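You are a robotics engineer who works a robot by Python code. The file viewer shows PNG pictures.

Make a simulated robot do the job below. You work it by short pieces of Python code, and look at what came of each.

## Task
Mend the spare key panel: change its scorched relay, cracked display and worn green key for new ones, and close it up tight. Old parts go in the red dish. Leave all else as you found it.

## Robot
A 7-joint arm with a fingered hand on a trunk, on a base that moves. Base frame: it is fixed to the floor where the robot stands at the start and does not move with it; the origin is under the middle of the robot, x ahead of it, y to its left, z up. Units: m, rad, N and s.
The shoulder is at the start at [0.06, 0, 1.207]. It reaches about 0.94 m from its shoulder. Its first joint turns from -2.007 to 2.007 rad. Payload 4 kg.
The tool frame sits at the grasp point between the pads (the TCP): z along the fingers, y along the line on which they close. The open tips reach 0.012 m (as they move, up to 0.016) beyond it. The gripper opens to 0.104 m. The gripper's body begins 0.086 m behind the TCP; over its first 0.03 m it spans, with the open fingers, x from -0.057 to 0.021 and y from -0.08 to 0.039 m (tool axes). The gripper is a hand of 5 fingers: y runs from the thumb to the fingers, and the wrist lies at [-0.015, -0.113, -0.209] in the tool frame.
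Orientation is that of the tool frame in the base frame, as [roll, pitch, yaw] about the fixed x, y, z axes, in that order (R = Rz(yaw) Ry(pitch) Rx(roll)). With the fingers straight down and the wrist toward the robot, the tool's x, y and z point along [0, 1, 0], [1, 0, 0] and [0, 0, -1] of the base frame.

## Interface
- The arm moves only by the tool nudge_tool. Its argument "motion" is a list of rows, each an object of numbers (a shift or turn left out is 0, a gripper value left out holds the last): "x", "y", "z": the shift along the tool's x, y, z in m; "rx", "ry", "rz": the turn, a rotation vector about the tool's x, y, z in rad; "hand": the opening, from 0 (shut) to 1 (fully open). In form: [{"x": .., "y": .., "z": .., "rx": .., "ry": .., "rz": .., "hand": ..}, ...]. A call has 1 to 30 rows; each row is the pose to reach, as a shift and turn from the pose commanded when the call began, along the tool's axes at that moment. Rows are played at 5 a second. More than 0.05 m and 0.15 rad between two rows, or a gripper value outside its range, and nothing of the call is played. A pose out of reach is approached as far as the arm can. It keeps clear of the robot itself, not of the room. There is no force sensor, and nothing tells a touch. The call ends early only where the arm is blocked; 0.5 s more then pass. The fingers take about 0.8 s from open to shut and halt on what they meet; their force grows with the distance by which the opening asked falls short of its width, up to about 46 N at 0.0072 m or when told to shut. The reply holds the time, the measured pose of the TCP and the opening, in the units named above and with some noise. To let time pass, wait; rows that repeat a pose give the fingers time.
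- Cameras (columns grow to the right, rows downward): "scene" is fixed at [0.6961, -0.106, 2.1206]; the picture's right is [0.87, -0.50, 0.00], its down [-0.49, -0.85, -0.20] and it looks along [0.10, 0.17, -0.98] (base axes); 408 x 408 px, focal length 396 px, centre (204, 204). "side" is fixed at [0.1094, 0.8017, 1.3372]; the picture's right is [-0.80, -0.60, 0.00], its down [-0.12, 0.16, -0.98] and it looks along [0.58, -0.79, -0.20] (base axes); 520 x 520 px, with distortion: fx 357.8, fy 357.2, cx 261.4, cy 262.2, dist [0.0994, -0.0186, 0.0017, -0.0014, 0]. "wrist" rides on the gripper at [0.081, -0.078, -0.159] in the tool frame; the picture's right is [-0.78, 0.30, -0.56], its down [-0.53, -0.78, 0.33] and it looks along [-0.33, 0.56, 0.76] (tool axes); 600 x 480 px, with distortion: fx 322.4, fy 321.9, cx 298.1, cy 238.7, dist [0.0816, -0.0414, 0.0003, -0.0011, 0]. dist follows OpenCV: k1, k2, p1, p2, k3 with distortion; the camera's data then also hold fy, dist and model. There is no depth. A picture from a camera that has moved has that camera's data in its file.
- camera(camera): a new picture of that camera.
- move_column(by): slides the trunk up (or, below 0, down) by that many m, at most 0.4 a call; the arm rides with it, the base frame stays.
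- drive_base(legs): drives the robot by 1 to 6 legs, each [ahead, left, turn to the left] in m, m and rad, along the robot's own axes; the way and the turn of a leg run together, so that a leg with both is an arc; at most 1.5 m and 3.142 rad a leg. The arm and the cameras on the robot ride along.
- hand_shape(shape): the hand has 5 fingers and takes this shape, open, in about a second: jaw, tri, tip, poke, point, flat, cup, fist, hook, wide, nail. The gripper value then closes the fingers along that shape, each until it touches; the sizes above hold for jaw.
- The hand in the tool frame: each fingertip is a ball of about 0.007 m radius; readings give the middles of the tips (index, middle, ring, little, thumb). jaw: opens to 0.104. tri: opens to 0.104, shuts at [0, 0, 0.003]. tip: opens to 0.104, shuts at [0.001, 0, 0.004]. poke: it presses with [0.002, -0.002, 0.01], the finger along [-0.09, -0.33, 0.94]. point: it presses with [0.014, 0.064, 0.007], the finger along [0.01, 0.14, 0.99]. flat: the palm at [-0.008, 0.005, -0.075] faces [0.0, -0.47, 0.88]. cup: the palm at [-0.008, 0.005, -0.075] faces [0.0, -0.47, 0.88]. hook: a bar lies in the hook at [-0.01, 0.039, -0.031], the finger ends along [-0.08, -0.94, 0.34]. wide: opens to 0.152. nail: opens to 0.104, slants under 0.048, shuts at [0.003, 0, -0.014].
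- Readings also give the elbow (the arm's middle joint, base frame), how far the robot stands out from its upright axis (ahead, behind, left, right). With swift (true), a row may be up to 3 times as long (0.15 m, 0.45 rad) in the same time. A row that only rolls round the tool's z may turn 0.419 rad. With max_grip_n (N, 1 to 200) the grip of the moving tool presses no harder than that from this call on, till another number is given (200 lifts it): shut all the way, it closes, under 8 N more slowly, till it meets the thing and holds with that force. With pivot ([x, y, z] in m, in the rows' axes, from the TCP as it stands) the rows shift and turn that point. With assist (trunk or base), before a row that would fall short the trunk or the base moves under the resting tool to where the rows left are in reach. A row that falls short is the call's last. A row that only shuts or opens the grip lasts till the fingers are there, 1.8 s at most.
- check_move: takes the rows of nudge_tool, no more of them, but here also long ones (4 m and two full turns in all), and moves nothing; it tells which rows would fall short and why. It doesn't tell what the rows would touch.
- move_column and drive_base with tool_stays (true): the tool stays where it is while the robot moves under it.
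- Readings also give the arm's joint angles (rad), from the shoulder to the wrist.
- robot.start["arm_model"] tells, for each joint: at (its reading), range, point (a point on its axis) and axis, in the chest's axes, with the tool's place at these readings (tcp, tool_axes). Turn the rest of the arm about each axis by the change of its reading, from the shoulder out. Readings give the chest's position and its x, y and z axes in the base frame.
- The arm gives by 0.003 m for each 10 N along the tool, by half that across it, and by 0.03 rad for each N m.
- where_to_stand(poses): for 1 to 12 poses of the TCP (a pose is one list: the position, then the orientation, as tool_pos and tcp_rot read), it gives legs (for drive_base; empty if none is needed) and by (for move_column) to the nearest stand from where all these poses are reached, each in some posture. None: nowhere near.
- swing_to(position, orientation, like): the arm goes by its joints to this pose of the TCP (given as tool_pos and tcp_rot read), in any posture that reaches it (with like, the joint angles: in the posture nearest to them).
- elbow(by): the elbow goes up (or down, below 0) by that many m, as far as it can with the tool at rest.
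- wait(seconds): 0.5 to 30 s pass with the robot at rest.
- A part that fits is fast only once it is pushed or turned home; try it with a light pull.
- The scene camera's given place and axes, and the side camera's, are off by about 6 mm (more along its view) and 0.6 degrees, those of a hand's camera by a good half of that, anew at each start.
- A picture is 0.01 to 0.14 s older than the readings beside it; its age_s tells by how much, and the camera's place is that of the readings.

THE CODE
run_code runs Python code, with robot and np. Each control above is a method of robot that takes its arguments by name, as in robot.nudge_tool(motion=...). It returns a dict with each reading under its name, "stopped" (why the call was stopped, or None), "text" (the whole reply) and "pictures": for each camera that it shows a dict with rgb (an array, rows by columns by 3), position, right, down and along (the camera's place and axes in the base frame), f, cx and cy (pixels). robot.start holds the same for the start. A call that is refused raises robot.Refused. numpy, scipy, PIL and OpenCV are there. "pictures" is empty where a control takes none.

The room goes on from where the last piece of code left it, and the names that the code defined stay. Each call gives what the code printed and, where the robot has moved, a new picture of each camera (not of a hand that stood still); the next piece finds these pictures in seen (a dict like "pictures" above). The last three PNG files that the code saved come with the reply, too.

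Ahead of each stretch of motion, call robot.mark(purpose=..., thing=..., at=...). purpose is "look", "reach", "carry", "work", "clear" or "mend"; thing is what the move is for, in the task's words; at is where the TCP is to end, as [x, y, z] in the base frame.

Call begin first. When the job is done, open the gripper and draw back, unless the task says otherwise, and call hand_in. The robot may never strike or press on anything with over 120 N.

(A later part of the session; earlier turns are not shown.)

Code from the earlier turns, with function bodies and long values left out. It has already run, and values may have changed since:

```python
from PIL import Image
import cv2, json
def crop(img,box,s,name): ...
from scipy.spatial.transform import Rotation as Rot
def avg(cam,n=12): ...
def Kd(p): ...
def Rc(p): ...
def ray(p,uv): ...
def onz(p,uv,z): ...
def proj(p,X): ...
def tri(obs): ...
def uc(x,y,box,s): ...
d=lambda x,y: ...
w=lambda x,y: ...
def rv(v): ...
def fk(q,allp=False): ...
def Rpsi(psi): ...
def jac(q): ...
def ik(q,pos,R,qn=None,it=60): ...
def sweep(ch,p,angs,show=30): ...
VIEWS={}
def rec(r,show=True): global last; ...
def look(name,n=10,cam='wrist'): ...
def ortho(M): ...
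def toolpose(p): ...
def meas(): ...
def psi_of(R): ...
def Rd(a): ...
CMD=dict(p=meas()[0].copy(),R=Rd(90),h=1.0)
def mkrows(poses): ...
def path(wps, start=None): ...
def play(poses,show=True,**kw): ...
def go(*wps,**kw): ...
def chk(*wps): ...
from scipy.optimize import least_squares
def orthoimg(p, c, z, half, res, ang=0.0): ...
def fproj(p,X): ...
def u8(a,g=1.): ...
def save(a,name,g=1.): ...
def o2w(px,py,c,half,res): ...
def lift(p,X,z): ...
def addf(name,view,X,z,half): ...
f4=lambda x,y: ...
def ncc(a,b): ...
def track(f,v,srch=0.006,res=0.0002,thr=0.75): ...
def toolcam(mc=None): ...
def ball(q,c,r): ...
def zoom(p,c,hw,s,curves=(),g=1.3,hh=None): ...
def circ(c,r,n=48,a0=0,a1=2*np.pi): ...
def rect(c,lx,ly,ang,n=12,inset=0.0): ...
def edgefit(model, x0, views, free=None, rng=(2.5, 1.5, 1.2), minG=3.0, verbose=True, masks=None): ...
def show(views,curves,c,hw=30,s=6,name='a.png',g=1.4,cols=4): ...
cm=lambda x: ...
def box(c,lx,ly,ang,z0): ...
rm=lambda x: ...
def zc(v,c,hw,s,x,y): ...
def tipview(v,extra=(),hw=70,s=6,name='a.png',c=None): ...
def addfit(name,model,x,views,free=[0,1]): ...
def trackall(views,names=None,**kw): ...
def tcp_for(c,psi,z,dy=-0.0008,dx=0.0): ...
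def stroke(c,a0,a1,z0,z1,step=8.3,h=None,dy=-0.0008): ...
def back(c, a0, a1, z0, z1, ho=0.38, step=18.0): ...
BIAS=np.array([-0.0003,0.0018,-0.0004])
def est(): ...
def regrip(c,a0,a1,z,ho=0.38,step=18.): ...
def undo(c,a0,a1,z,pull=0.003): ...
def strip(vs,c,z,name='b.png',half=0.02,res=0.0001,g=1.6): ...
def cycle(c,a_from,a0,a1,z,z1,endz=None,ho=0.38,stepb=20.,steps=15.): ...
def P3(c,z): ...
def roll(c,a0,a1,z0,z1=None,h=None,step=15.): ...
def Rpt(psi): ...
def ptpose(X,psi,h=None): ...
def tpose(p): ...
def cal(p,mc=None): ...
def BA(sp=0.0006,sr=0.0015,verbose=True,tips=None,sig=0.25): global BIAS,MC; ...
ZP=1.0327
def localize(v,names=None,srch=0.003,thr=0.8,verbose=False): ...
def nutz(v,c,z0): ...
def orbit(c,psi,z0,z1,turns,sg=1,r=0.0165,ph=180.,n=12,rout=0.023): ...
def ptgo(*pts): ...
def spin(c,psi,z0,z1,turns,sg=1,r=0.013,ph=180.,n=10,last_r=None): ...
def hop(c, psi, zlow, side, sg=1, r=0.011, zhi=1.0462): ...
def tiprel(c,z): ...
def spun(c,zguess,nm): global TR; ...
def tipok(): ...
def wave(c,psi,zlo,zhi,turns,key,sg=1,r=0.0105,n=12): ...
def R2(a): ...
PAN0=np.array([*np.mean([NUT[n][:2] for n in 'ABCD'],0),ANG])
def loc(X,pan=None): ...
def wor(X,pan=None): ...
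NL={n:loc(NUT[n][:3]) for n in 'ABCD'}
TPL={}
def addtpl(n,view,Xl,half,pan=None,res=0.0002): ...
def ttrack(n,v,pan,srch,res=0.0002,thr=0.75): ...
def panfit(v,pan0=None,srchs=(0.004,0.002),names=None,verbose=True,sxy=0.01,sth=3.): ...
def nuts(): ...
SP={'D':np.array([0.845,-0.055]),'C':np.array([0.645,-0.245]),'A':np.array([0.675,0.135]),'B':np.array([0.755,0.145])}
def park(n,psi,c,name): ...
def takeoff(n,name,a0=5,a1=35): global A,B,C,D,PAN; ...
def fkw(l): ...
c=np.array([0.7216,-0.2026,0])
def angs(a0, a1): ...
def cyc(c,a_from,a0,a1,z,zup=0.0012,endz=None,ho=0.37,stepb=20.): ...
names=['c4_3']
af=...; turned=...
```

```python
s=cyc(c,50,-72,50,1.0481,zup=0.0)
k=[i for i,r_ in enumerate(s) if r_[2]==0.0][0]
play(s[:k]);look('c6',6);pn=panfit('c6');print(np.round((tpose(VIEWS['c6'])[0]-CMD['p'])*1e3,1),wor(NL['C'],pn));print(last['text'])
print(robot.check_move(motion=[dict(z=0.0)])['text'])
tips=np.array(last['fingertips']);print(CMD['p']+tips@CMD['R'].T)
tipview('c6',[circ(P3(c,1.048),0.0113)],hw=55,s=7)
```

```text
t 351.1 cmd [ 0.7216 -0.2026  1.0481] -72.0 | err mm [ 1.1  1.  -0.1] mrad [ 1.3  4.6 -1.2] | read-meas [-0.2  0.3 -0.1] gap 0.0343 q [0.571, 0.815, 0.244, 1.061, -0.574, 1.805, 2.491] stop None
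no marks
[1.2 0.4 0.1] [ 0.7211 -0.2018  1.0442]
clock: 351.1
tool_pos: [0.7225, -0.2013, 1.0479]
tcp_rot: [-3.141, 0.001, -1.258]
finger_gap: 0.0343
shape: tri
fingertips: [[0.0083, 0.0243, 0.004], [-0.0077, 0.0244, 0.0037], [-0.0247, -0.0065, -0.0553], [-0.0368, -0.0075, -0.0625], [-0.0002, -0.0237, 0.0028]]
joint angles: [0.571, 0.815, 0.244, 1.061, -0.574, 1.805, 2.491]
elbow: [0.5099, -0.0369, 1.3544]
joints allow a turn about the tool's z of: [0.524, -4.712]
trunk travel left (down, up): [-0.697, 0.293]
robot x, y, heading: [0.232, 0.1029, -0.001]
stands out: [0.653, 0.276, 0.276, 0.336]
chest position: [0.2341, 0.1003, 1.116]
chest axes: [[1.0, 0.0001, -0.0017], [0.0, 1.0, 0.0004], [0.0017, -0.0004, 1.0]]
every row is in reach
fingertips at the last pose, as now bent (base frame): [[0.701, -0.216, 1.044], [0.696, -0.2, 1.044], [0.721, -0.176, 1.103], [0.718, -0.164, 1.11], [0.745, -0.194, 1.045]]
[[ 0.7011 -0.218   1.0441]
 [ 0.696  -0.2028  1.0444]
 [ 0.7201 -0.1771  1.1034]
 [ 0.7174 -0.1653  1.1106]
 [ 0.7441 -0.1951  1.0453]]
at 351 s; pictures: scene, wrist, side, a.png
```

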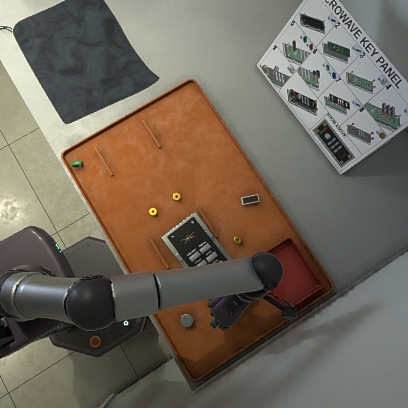

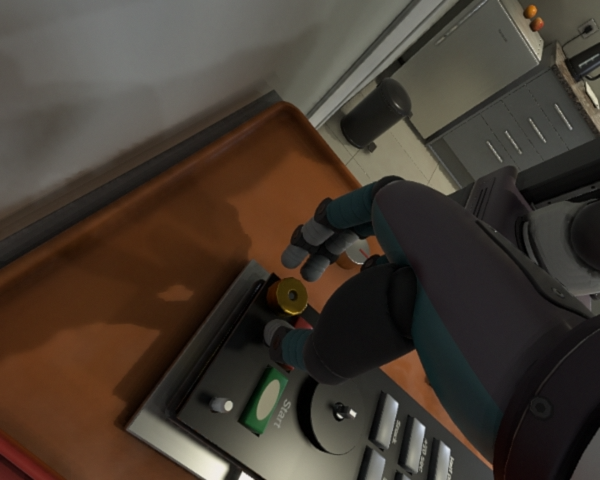

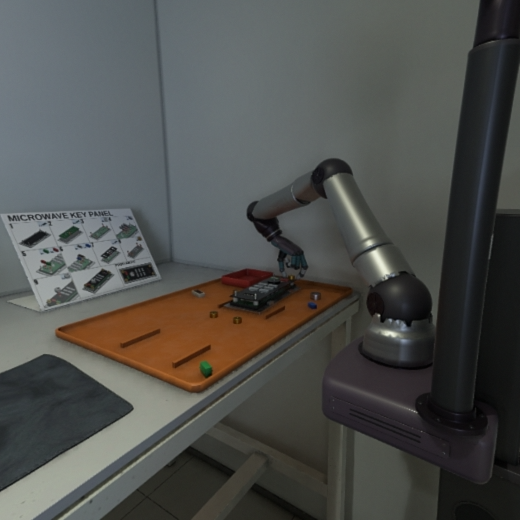

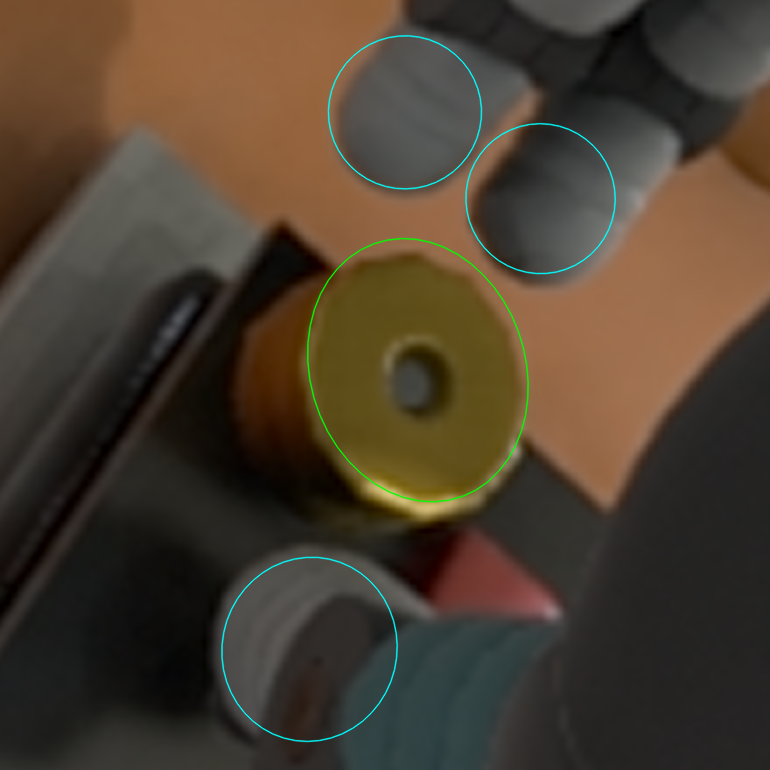

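```python
c=np.array([0.7216,-0.2026,0])
play(s[k:]+[(P3(c,1.0522),Rd(50),0.0)],max_grip_n=9);turned+=122
look('c7',6);pn=panfit('c7');print(turned,np.round((est()-CMD['p'])*1e3,1),round(nutz('c7',c,1.05),4))
strip(['c5_3','c7'],c,1.048,half=0.025)
```

```text
t 354.4 cmd [ 0.7216 -0.2026  1.0522] 50.0 | err mm [ 0.3  0.8 -0.9] mrad [-3.6  2.2 -0.2] | read-meas [-1.   0.2  0.3] gap 0.0178 q [1.213, 0.412, 0.73, 1.805, -0.771, 0.469, 0.682] stop None
c7 panel [737.9 -78.1] 7.43 ['snack', 'start', 'stop'] rms 0.04
1771 [ 0.   0.2 -0.5] 1.052
at 354 s; pictures: scene, wrist, side, b.png
```

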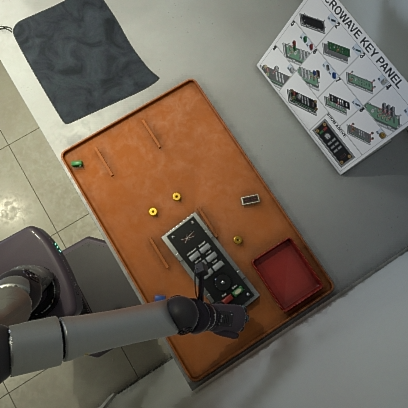

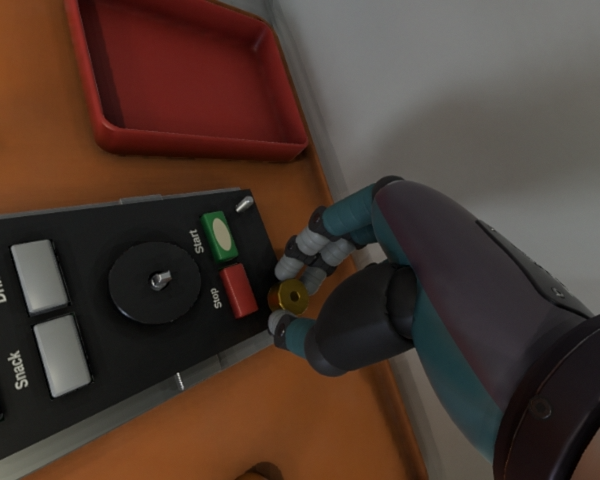

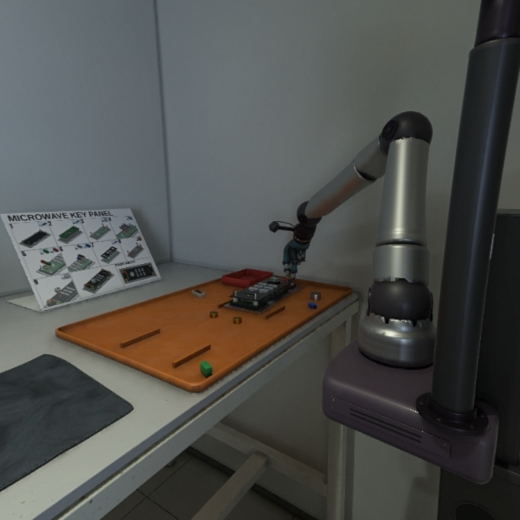

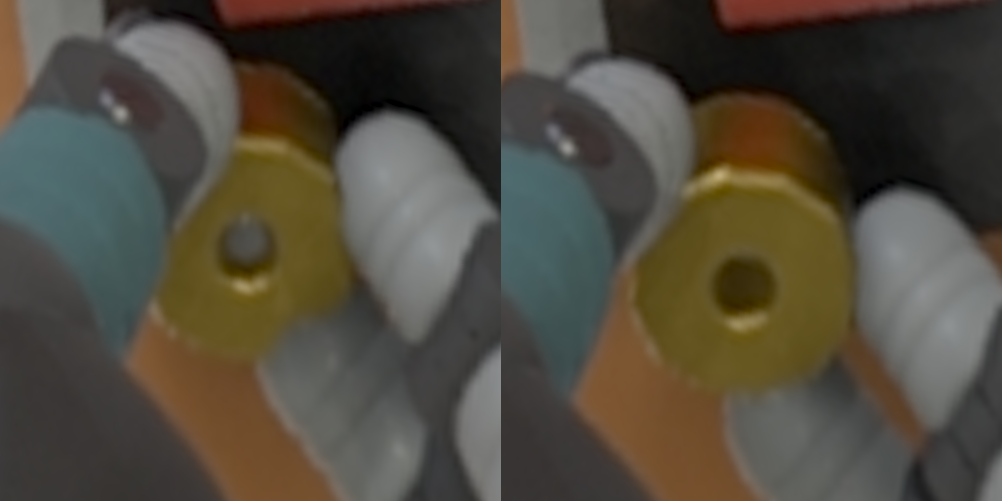

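```python
SP['C']=np.array([0.66,-0.225])
park('C',35,c,'front right thumb nut')
PAN=np.array([0.7383,-0.0785,7.38])
G=wor([0,-0.005,0]);robot.mark(purpose='reach',thing='face plate of the key panel',at=[G[0],G[1],1.032])
go(([0.67,-0.21,1.075],42,0.5,0.03),(P3(G,1.075),97.4,1.0,0.03),(P3(G,1.062),97.4,1.0,0.01))
look('f0');pn=panfit('f0');print(last['fingertips'],last['elbow'],tpose(VIEWS['f0'])[0]-CMD['p'])
Image.fromarray(u8(VIEWS['f0']['f32'],1.4)).resize((1500,1200),Image.LANCZOS).save('a.png')
```

```text
t 357.2 cmd [ 0.66   -0.225   1.0088] 35.0 | err mm [-0.3 -0.2  0.2] mrad [-2.4  2.3  3.7] | read-meas [ 0.7  0.7 -1.2] gap 0.0168 q [1.115, 0.36, 0.494, 1.963, -1.005, 0.384, 1.117] stop None
t 359.6 cmd [ 0.66  -0.225  1.04 ] 35.0 | err mm [ 0.9 -0.1 -0.2] mrad [-1.3  1.2  3.2] | read-meas [-1.6  1.8 -0.6] gap 0.0371 q [1.19, 0.307, 0.579, 1.932, -0.846, 0.447, 0.956] stop None
t 362.2 cmd [ 0.7389 -0.0835  1.062 ] 97.4 | err mm [-0.7 -0.6 -1.6] mrad [-2.1 -1.5 -0.7] | read-meas [-0.2  1.5  1.3] gap 0.0975 q [1.532, 0.637, 1.307, 1.836, -0.508, 0.565, -0.244] stop None
f0 panel [738.1 -78.5] 7.36 ['half', 'defr', 's10', 'm1', 'snack', 'drink', 'crack'] rms 0.32
[[0.0089, 0.0574, 0.0028], [-0.0087, 0.0588, 0.0035], [-0.0244, -0.0073, -0.0556], [-0.0377, -0.0076, -0.0621], [0.0008, -0.0583, 0.0026]] [0.3002, -0.1076, 1.399] [-0.0006 -0.0007  0.0001]
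at 364 s; pictures: scene, wrist, side, a.png
```

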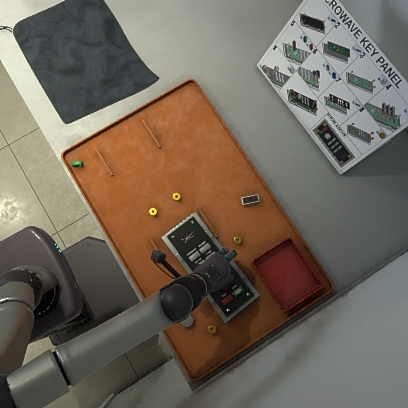

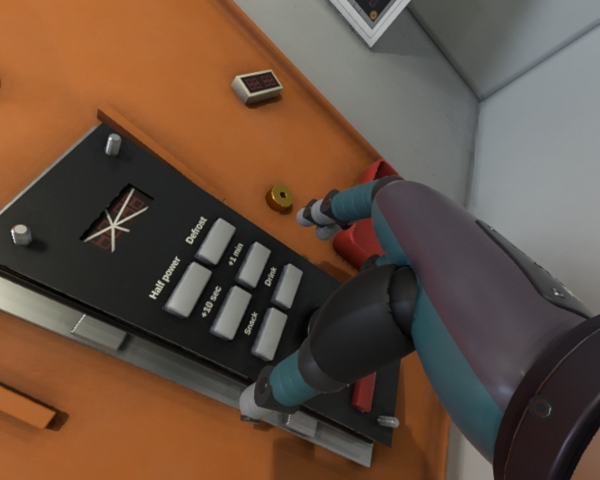

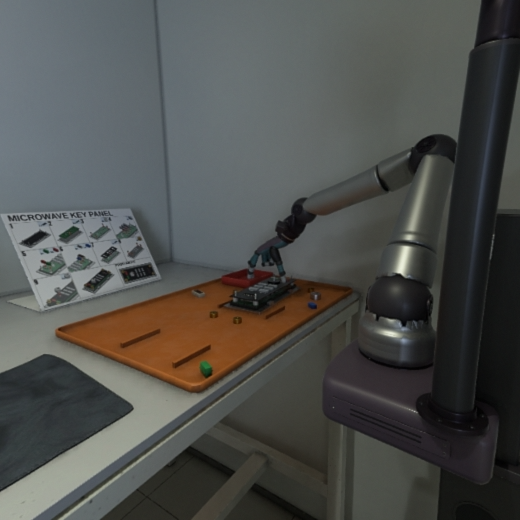

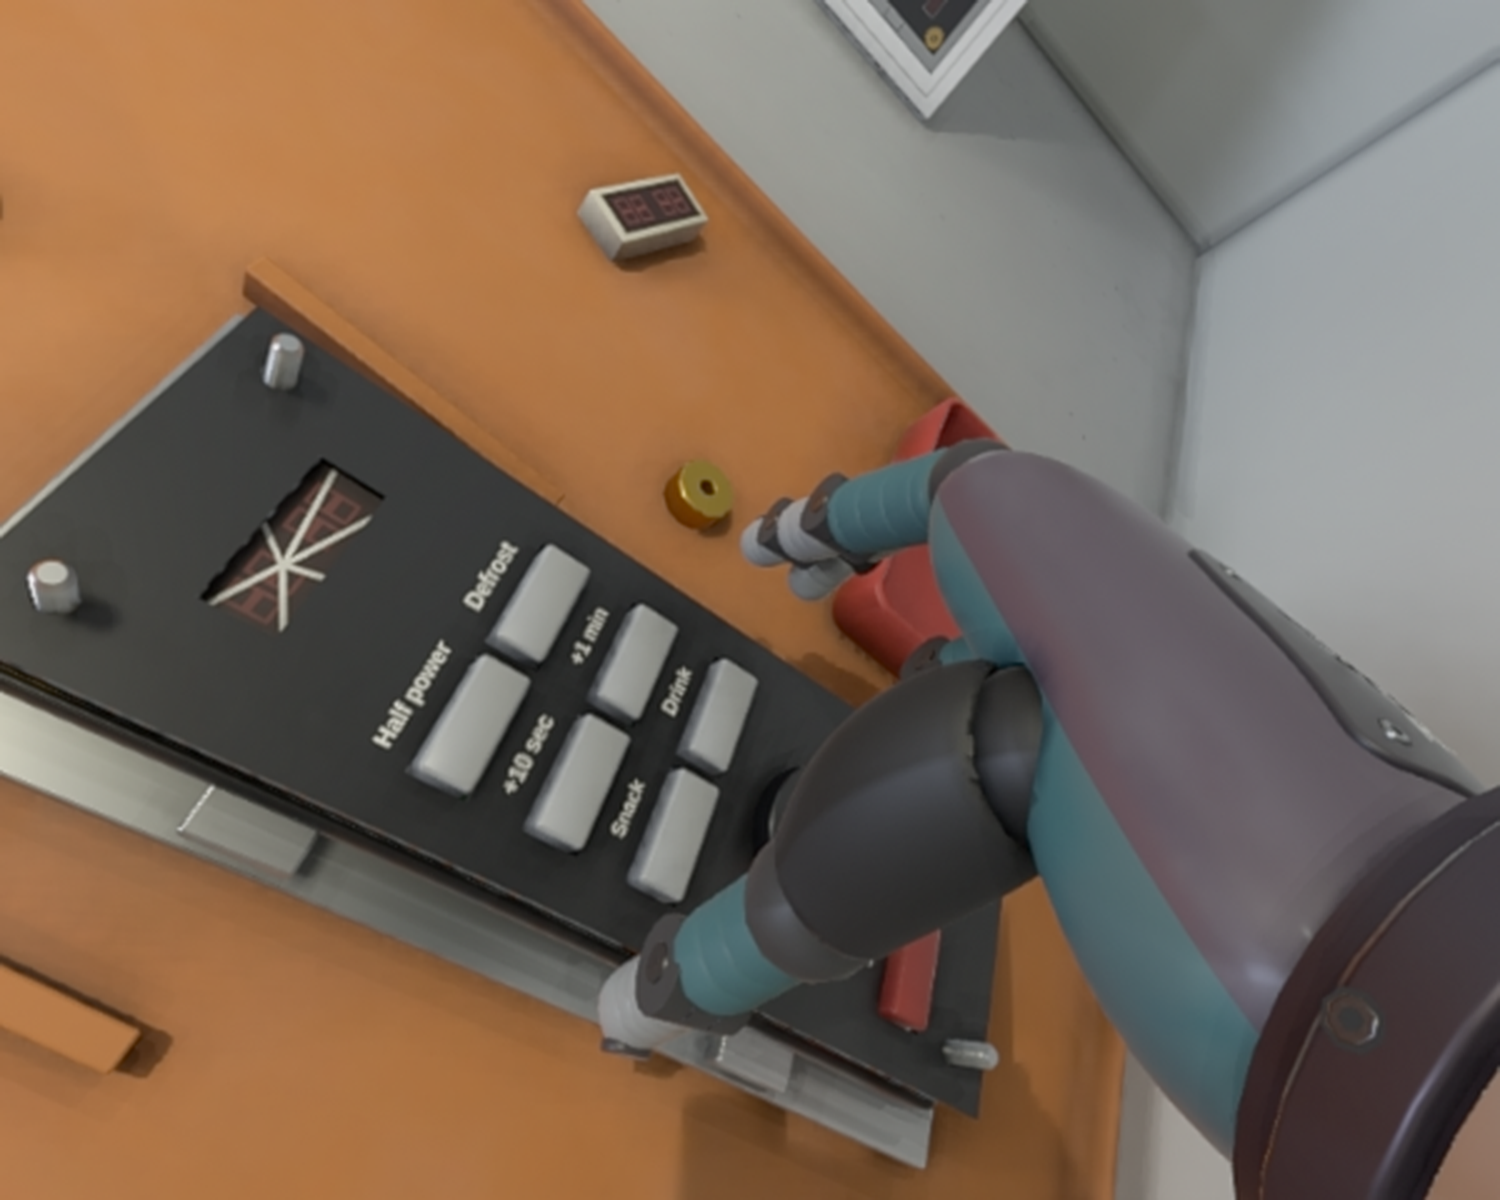

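```python
def panimg(v,z,cl=(0,0),half=(0.065,0.15),res=0.0003,pan=None,g=1.7):
    pan=VIEWS[v].get('pan',PAN) if pan is None else pan
    return u8(orthoimg(cal(VIEWS[v]),wor([cl[0],cl[1],0],pan),z,half,res,np.radians(pan[2])),g).copy()
def drawl(im,pts,cl=(0,0),res=0.0003,col=(0,255,0)):
    h,w=im.shape[:2];q=np.stack([(np.array(pts)[:,0]-cl[0])/res+(w-1)/2,-(np.array(pts)[:,1]-cl[1])/res+(h-1)/2],1)
    cv2.polylines(im,[np.round(q*16).astype(np.int32)],False,col,1,cv2.LINE_AA,4)
panfit('t1A');panfit('t0A')
ims=[]
for v in('f0','t0A','c2'):
    im=panimg(v,ZP);drawl(im,rect([0,0,0],0.090,0.266,0,2))
    for n in 'ABCD':drawl(im,circ(NL[n],0.003))
    ims.append(im)
Image.fromarray(np.hstack(ims)).save('a.png')
# side elevation of the front long edge, from the early low views
def elev(v,xl,y0,y1,z0=0.995,z1=1.05,res=0.00012,pan=PAN0):
    yy,zz=np.meshgrid(np.arange(y1,y0,-res),np.arange(z1,z0,-res));X=wor(np.stack([np.full(yy.shape,xl),yy,zz],-1).reshape(-1,3),pan)
    p=cal(VIEWS[v]);uv=fproj(p,X).reshape(yy.shape+(2,)).astype(np.float32);im=u8(cv2.remap(p['f32'],uv[...,0],uv[...,1],cv2.INTER_CUBIC),2.0).copy()
    for z in np.arange(1.0,z1,0.01):
        r_=int((z1-z)/res);cv2.line(im,(0,r_),(25,r_),(0,255,0),1);cv2.putText(im,'%.3f'%z,(28,r_+4),0,0.4,(0,255,0))
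    return im
Image.fromarray(np.vstack([elev('w2',-0.045,-0.02,0.15),elev('w0',-0.045,-0.14,0.03)[:,:1417]])).save('b.png')
```

```text
t1A panel [738.2 -78.6] 7.79 ['defr', 'm1', 'drink'] rms 0.13
t0A panel [738.5 -78.5] 7.32 ['half', 'defr', 's10', 'm1', 'snack', 'drink', 'start', 'stop', 'crack'] rms 0.19
at 364 s; pictures: a.png, b.png
```

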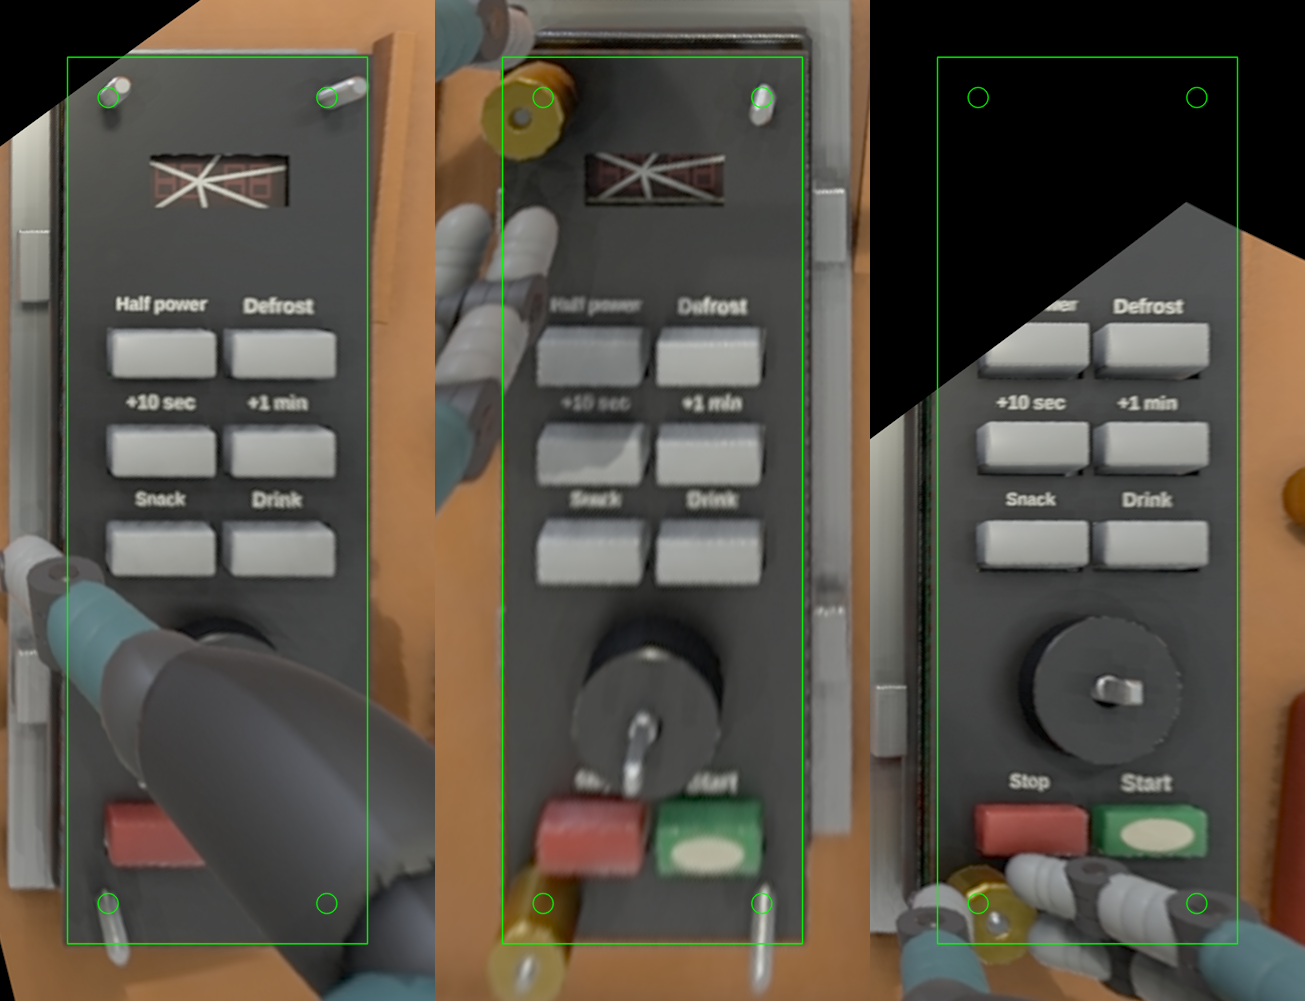

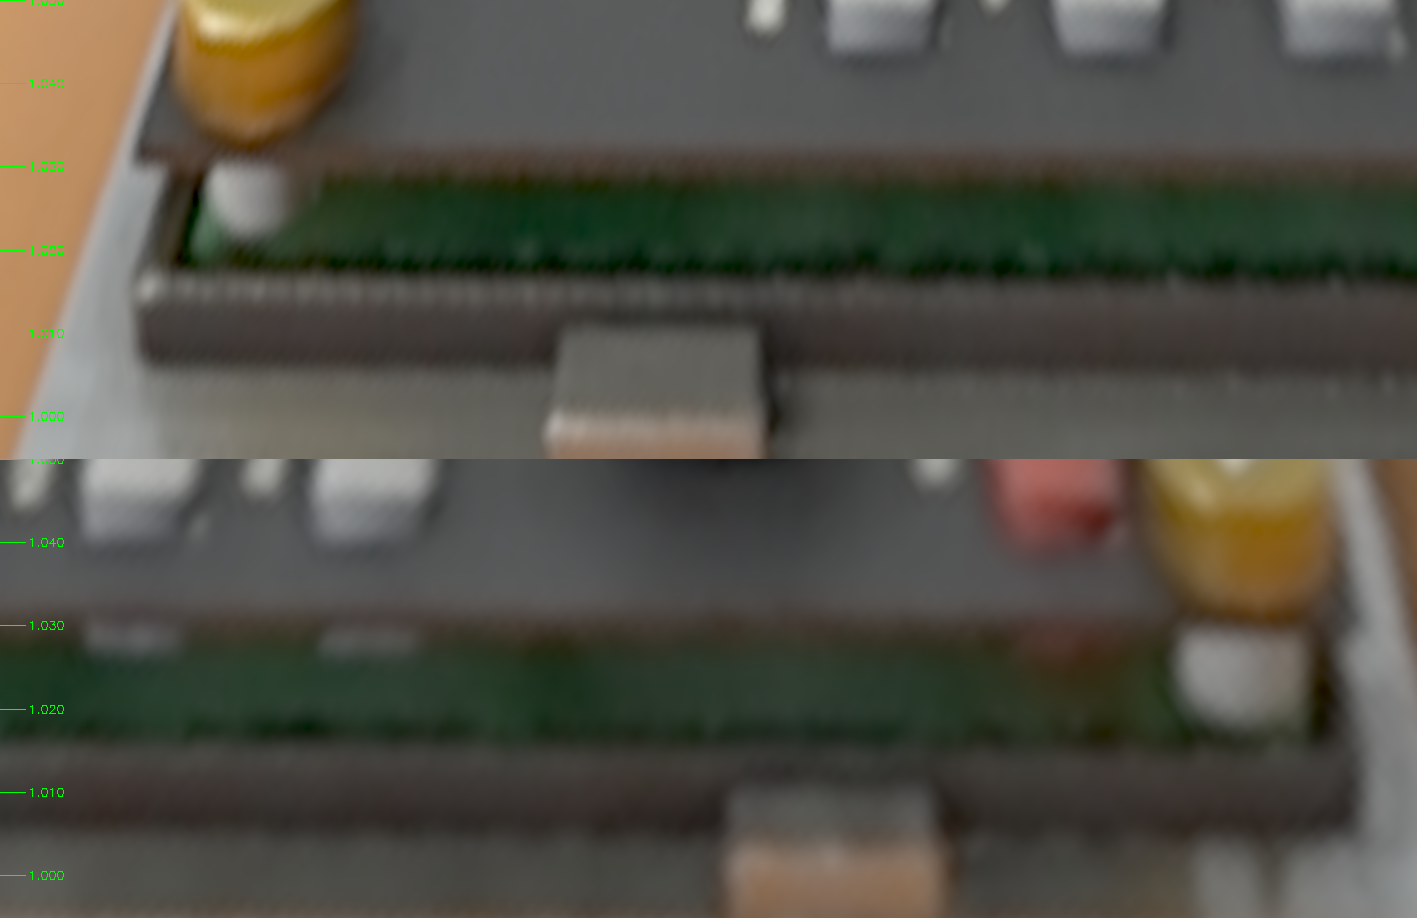

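```python
PAN=np.array([0.7383,-0.0785,7.36]);G=wor([0,-0.005,0])+[0.0003,0.0003,0]
go((P3(G,1.045),97.4,1.0,0.009),(P3(G,1.033),97.4,1.0,0.006))
look('f1');panfit('f1');print(tpose(VIEWS['f1'])[0]-CMD['p'])
go((None,None,0.0),max_grip_n=14)
look('f2');panfit('f2');print(last['fingertips'])
robot.mark(purpose='work',thing='face plate of the key panel',at=[G[0],G[1],1.06])
go((P3(G,1.041),None,None,0.002))
look('f3');print(last['fingertips'],est()-CMD['p'])
Image.fromarray(np.vstack([u8(VIEWS[v]['f32'][120:,:450],1.5) for v in('f2','f3')])).resize((1125,1800),Image.LANCZOS).save('a.png')
D1=avg('side');crop(D1['rgb'],(215,240,325,325),9,'b.png')
```

```text
t 366.8 cmd [ 0.7392 -0.0832  1.033 ] 97.4 | err mm [ 0.8 -0.4 -0.4] mrad [-0.6 -0.9 -0.4] | read-meas [-1.1  1.8  1.6] gap 0.0975 q [1.485, 0.66, 1.23, 1.871, -0.543, 0.49, -0.23] stop None
f1 panel [738.9 -78.6] 7.3 ['half', 'defr', 's10', 'm1', 'snack', 'drink', 'stop', 'crack'] rms 0.31
[ 0.0005 -0.0002  0.0009]
t 369.5 cmd [ 0.7392 -0.0832  1.033 ] 97.4 | err mm [ 1.  -0.4 -0.2] mrad [-1.  -1.1 -0.4] | read-meas [-1.1  1.9  1.4] gap 0.0912 q [1.484, 0.66, 1.23, 1.871, -0.543, 0.49, -0.23] stop None
f2 panel [738.2 -78.6] 7.32 ['half', 'defr', 's10', 'm1', 'snack', 'drink', 'stop', 'crack'] rms 0.48
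[[0.01, 0.052, 0.004], [-0.0093, 0.0507, 0.0048], [-0.0245, -0.0077, -0.0561], [-0.036, -0.0083, -0.0631], [0.0003, -0.0532, 0.003]]
t 370.9 cmd [ 0.7392 -0.0832  1.041 ] 97.4 | err mm [0.8 0.2 0.7] mrad [-0.7 -1.  -1.2] | read-meas [-1.   1.9 -1.2] gap 0.0907 q [1.496, 0.651, 1.25, 1.862, -0.531, 0.508, -0.234] stop None
[[0.0095, 0.0509, 0.0037], [-0.0092, 0.0498, 0.0044], [-0.0246, -0.0053, -0.0651], [-0.037, -0.0063, -0.0701], [0.0001, -0.0512, 0.0033]] [0.0005 0.0003 0.0004]
at 371 s; pictures: scene, wrist, side, a.png, b.png
```

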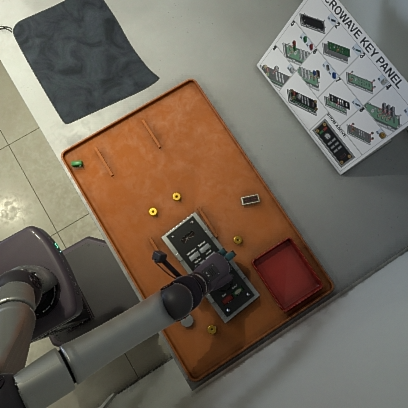

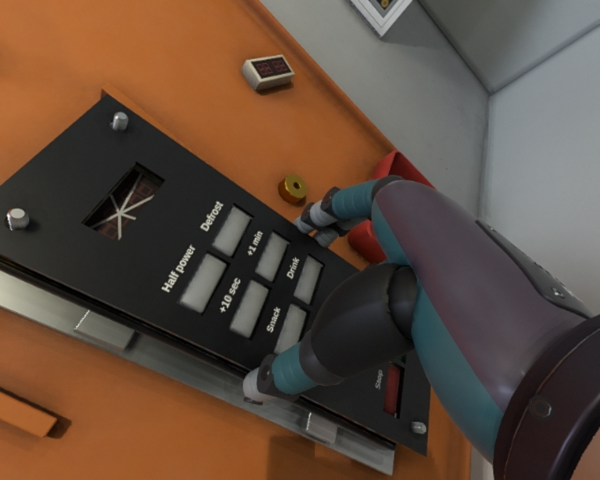

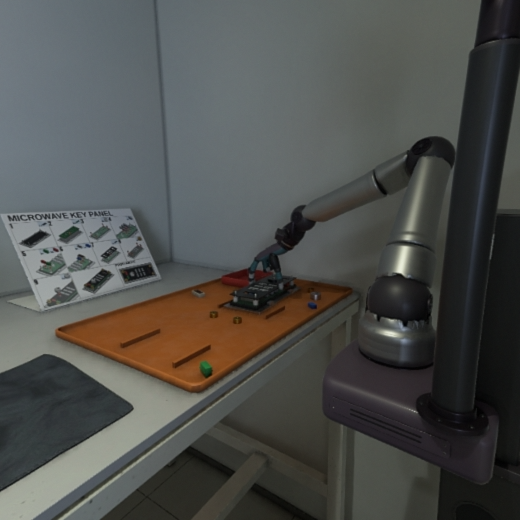

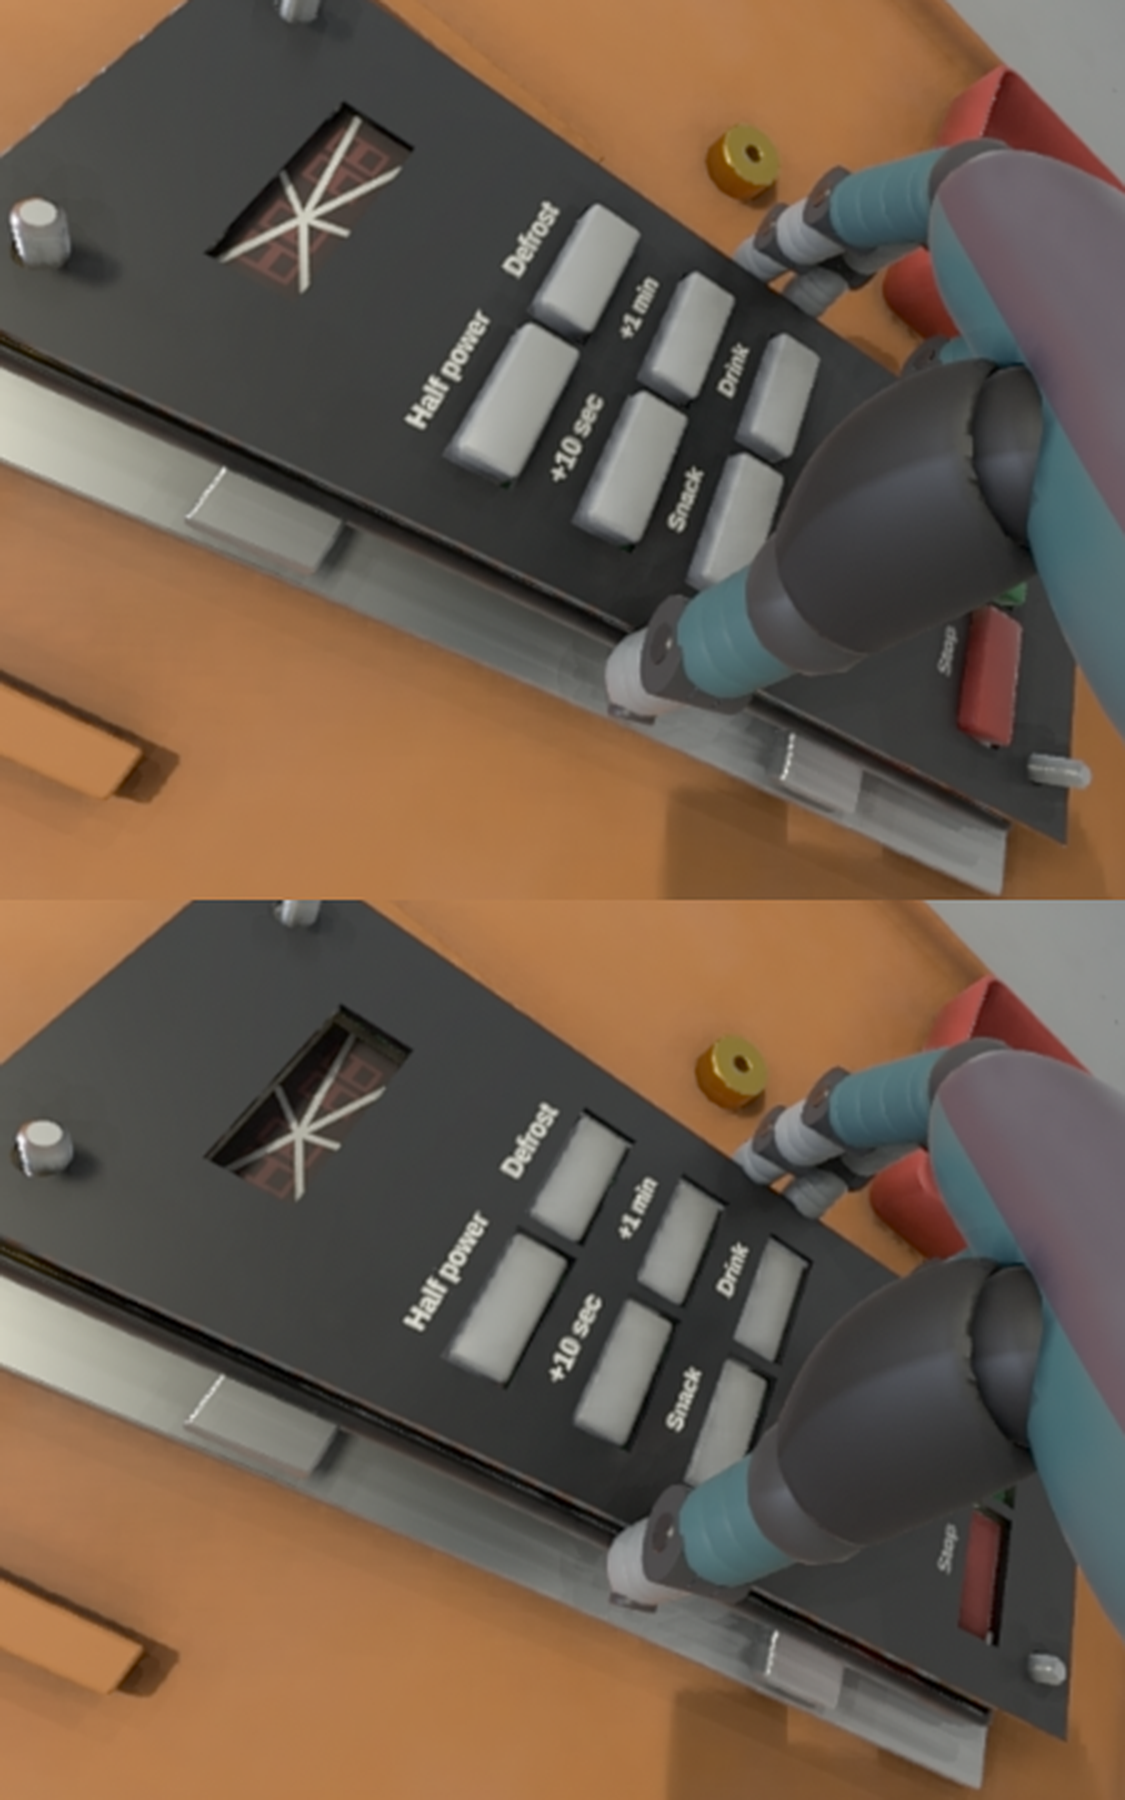

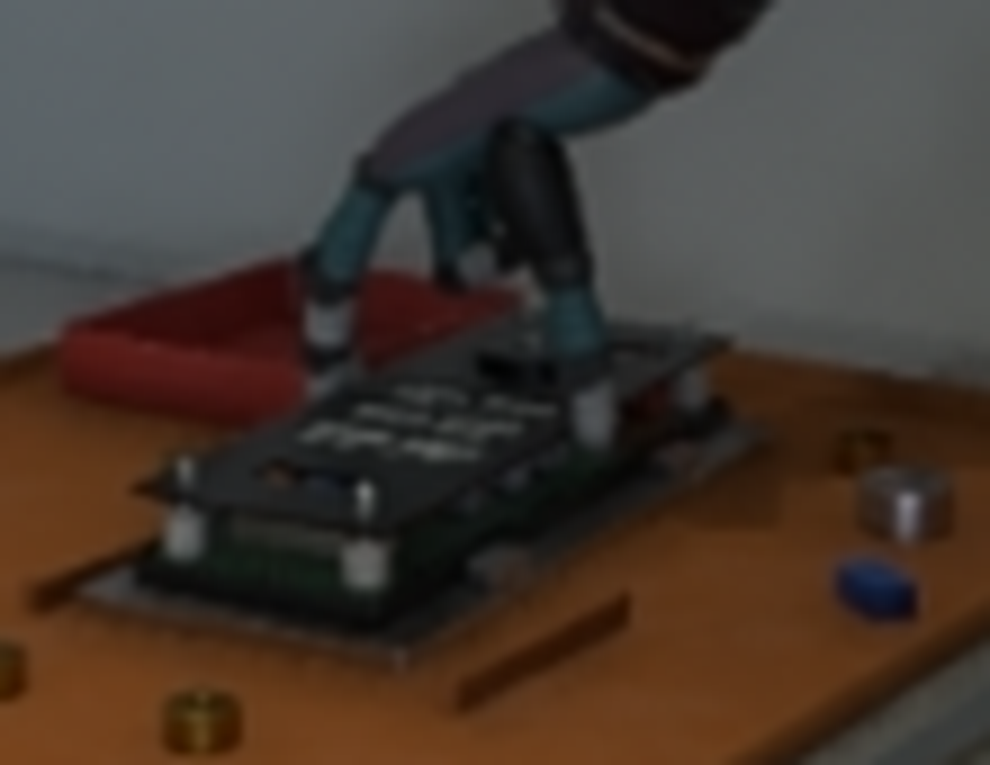

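```python
robot.mark(purpose='carry',thing='face plate of the key panel',at=[0.739,0.341,1.012])
go((P3(G,1.056),None,None,0.003),(P3(G,1.075),None,None,0.008),([0.738,-0.05,1.092],92,None,0.02),([0.739,0.30,1.085],5,None,0.03,0.12),([0.739,0.338,1.065],2.3,None,0.02))
look('f4');print(last['fingertips'],last['elbow'])
Image.fromarray(u8(VIEWS['f4']['f32'],1.3)).resize((1200,960),Image.LANCZOS).save('a.png')
S2=avg('scene');save(orthoimg(S2,(0.735,-0.07),1.025,(0.12,0.17),0.0003),'b.png',1.3)
```

```text
t 377.5 cmd [0.739 0.338 1.065] 2.3 | err mm [ 0.2 -0.  -0.4] mrad [-5.8 -1.9 -1. ] | read-meas [-0.5  1.3 -0.6] gap 0.0897 q [-0.325, 0.761, 0.641, 1.227, -0.836, 1.81, 2.491] stop None
[[0.0095, 0.0509, 0.0037], [-0.0085, 0.0495, 0.0044], [-0.0246, -0.0053, -0.0651], [-0.037, -0.0063, -0.0701], [0.0018, -0.0523, 0.0041]] [0.5205, 0.177, 1.3708]
at 378 s; pictures: scene, wrist, side, a.png, b.png
```

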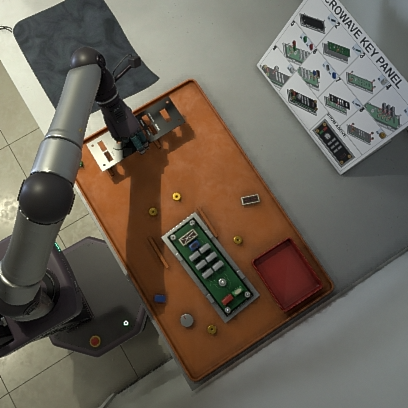

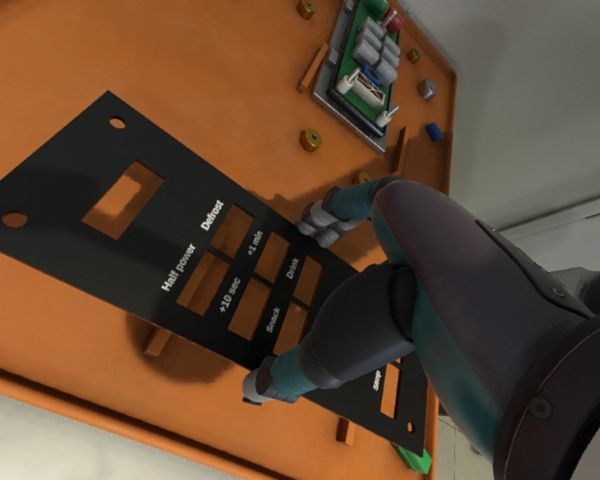

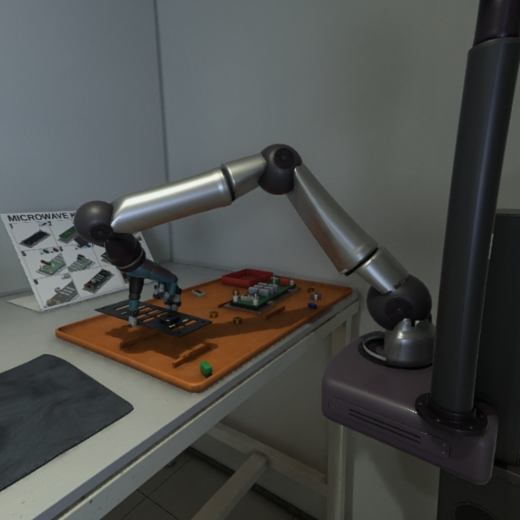

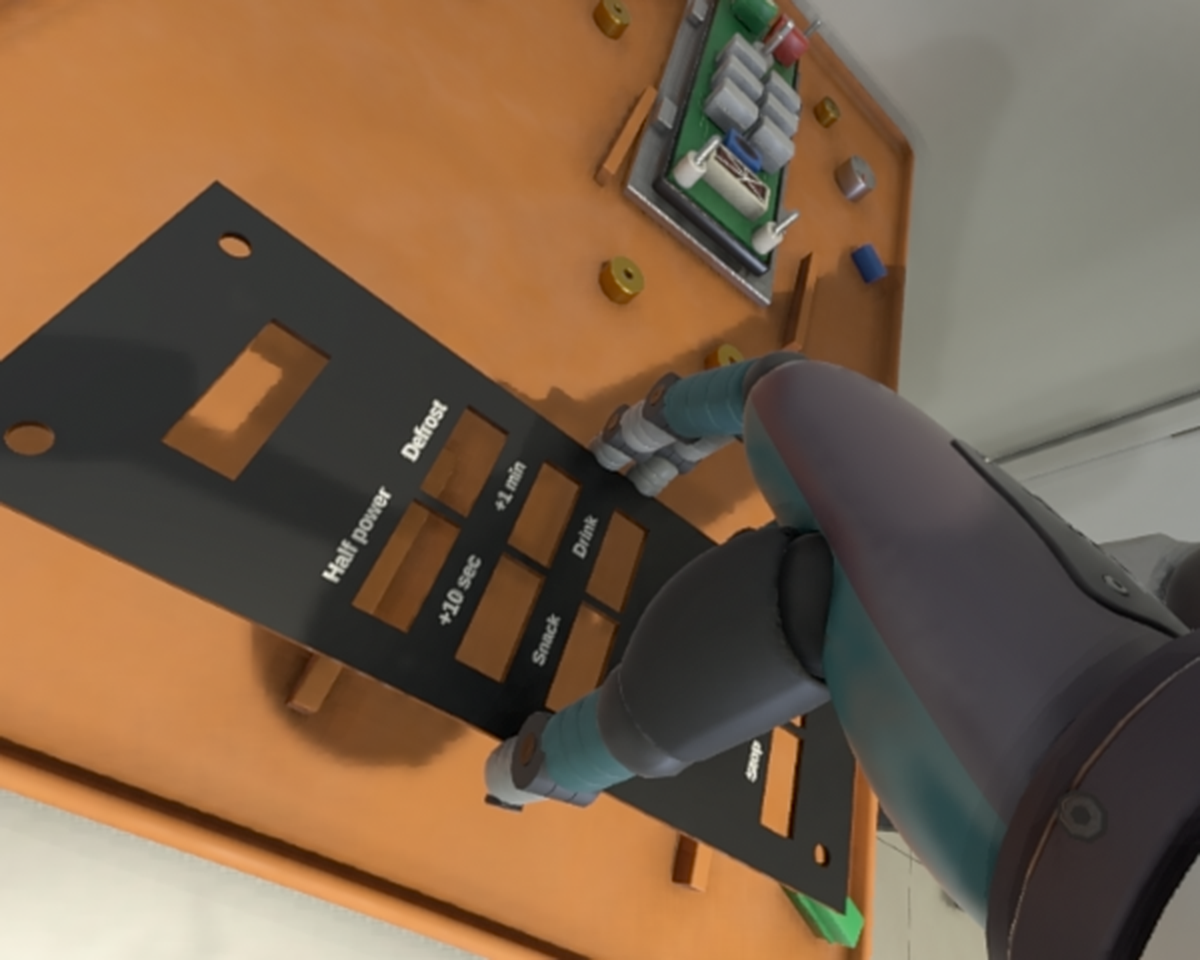

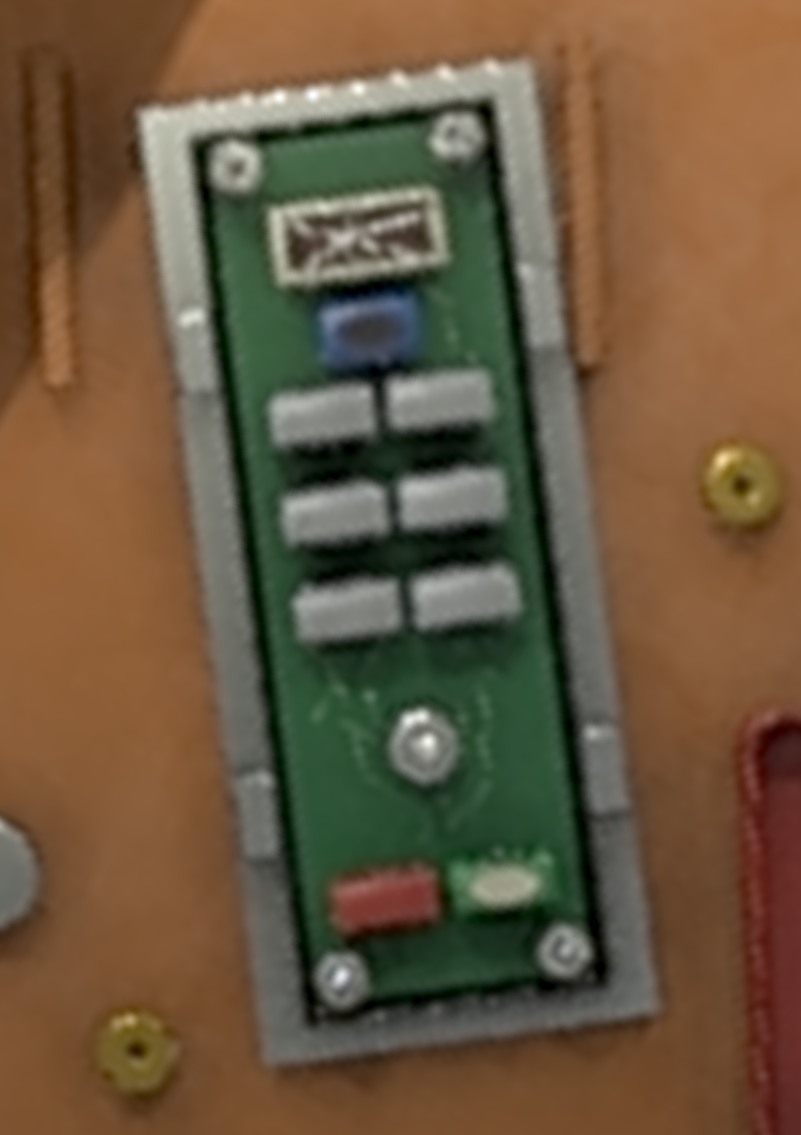

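```python
def prior(v):
    p=VIEWS[v];tp,R=toolpose(p);p['e']=np.r_[(np.array(p['st']['tool_pos'])-BIAS-tp)/2,0,0,0];return cal(p)
p=prior('f4')
for uv in[(153,356),(349,445)]:print('rail end',onz(p,uv,1.009))
print('key',onz(p,(417,455),1.017))
# pose of the plate in the tool frame from its printed labels (6 dof)
def platefit(v,T0,names=('half','defr','s10','m1','snack','drink','stop','start'),srchs=(0.004,0.002),extra=True,verbose=True,cam=None):
    # T0=(R,t): plate frame (z=0 on its top) -> tool frame
    p=dict(toolcam()) if cam is None else dict(cam);p['f32']=VIEWS[v]['f32'];R,t=T0
    for sr in srchs:
        obs=[]
        for n in names:
            tp=TPL[n];c=np.r_[tp['X'][:2],0];res=0.0002;nx,ny=np.round((tp['half']+sr)/res).astype(int)
            u,w=np.meshgrid(np.arange(-nx,nx+1)*res,-np.arange(-ny,ny+1)*res);X=(np.stack([u+c[0],w+c[1],0*u],-1).reshape(-1,3))@R.T+t
            uv=fproj(p,X).reshape(u.shape+(2,)).astype(np.float32);a=cv2.GaussianBlur(cv2.remap(p['f32'],uv[...,0],uv[...,1],cv2.INTER_CUBIC),(0,0),2.5)
            d,mx=ncc(a,tp['im'])
            if d is not None and mx>0.75:obs.append((c,fproj(p,R@(c+[d[0]*res,-d[1]*res,0])+t)[0],n))
        f=lambda x:np.r_[(fproj(p,np.array([o[0] for o in obs])@(rv(x[3:])@R).T+t+x[:3])-np.array([o[1] for o in obs])).ravel(),x[3:]/0.05*0.2]
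        s=least_squares(f,np.zeros(6),x_scale=1e-3,loss='soft_l1',f_scale=0.3);R,t=rv(s.x[3:])@R,t+s.x[:3]
    if verbose:print(v,[o[2] for o in obs],'rms',round(float(np.sqrt((s.fun**2).mean())),2),'t',np.round(t*1e3,1),'rot',np.round(np.degrees(Rot.from_matrix(R@T0[0].T).as_rotvec()),2))
    return R,t
def Rz3(a): R=np.eye(3);R[:2,:2]=R2(a);return R
Rt=Rd(97.4);TP0=(Rt.T@Rz3(7.36),Rt.T@(np.r_[PAN[:2],ZP]-P3(G,1.033)))
print(TP0[1])
for v in('f1','f2','f3','f4'):TPf=platefit(v,TP0)
```

```text
rail end [0.7816 0.391  1.009 ]
rail end [0.6242 0.3852 1.009 ]
key [0.5606 0.3696 1.017 ]
[ 0.0047 -0.0003  0.0003]
f1 ['half', 'defr', 's10', 'm1', 'snack', 'drink', 'stop'] rms 0.1 t [ 5.2 -0.5  0.7] rot [ 0.27  0.31 -0.05]
f2 ['half', 'defr', 's10', 'm1', 'snack', 'drink', 'stop'] rms 0.09 t [ 5.2 -1.2  0.7] rot [ 0.31  0.33 -0.14]
f3 ['half', 'defr', 's10', 'm1', 'snack', 'drink', 'stop'] rms 0.11 t [ 5.2 -1.   1.4] rot [-0.35 -0.24 -0.31]
f4 ['half', 'defr', 's10', 'm1', 'snack', 'drink', 'stop'] rms 0.09 t [ 5.5 -1.3  1.2] rot [ 0.05  0.87 -0.03]
at 378 s; pictures: none, as the robot has not moved
```

```python
PL=np.array([0.735,0.338])
go((P3(PL,1.03),2.3,None,0.014),(P3(PL,1.018),None,None,0.006),(P3(PL,1.0128),None,None,0.003))
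look('f5');platefit('f5',TPf);print(est()-CMD['p'])
robot.mark(purpose='clear',thing='face plate of the key panel',at=[PL[0],PL[1],1.05])
play([(CMD['p'],CMD['R'],0.92),(CMD['p'],CMD['R'],1.0)]+path([(P3(PL,1.028),None,1.0,0.008),(P3(PL,1.05),None,1.0,0.022)],start=(CMD['p'],CMD['R'],1.0)))
look('f6');p=prior('f6')
TW=platefit('f6',(Rz3(2.3-90),np.r_[PL+[0.0055,0.0015],1.012]),cam=p);print(TW[1],psi_of(TW[0]))
```

```text
t 379.3 cmd [0.735  0.338  1.0128] 2.3 | err mm [ 0.9 -0.5 -0.7] mrad [-6.2 -1.2 -1.6] | read-meas [-1.8  1.  -0.7] gap 0.0898 q [-0.333, 0.81, 0.609, 1.3, -0.838, 1.709, 2.559] stop None
f5 ['half', 'defr', 's10', 'm1', 'snack', 'drink', 'stop'] rms 0.12 t [ 5.1 -1.4  1.2] rot [-0.07 -0.59 -0.55]
[ 0.0002 -0.0007 -0.0008]
t 381.8 cmd [0.735 0.338 1.05 ] 2.3 | err mm [ 0.2 -1.3 -0.1] mrad [-6.1 -0.2 -0.4] | read-meas [ 1.2  2.1 -0.8] gap 0.1025 q [-0.325, 0.77, 0.635, 1.26, -0.833, 1.78, 2.517] stop None
f6 ['half', 'defr', 's10', 'm1', 'snack', 'drink'] rms 0.08 t [ 740.8  338.6 1010.5] rot [ 0.06 -0.53  0.3 ]
[0.7408 0.3386 1.0105] -87.39832868388399
at 382 s; pictures: scene, wrist, side
```

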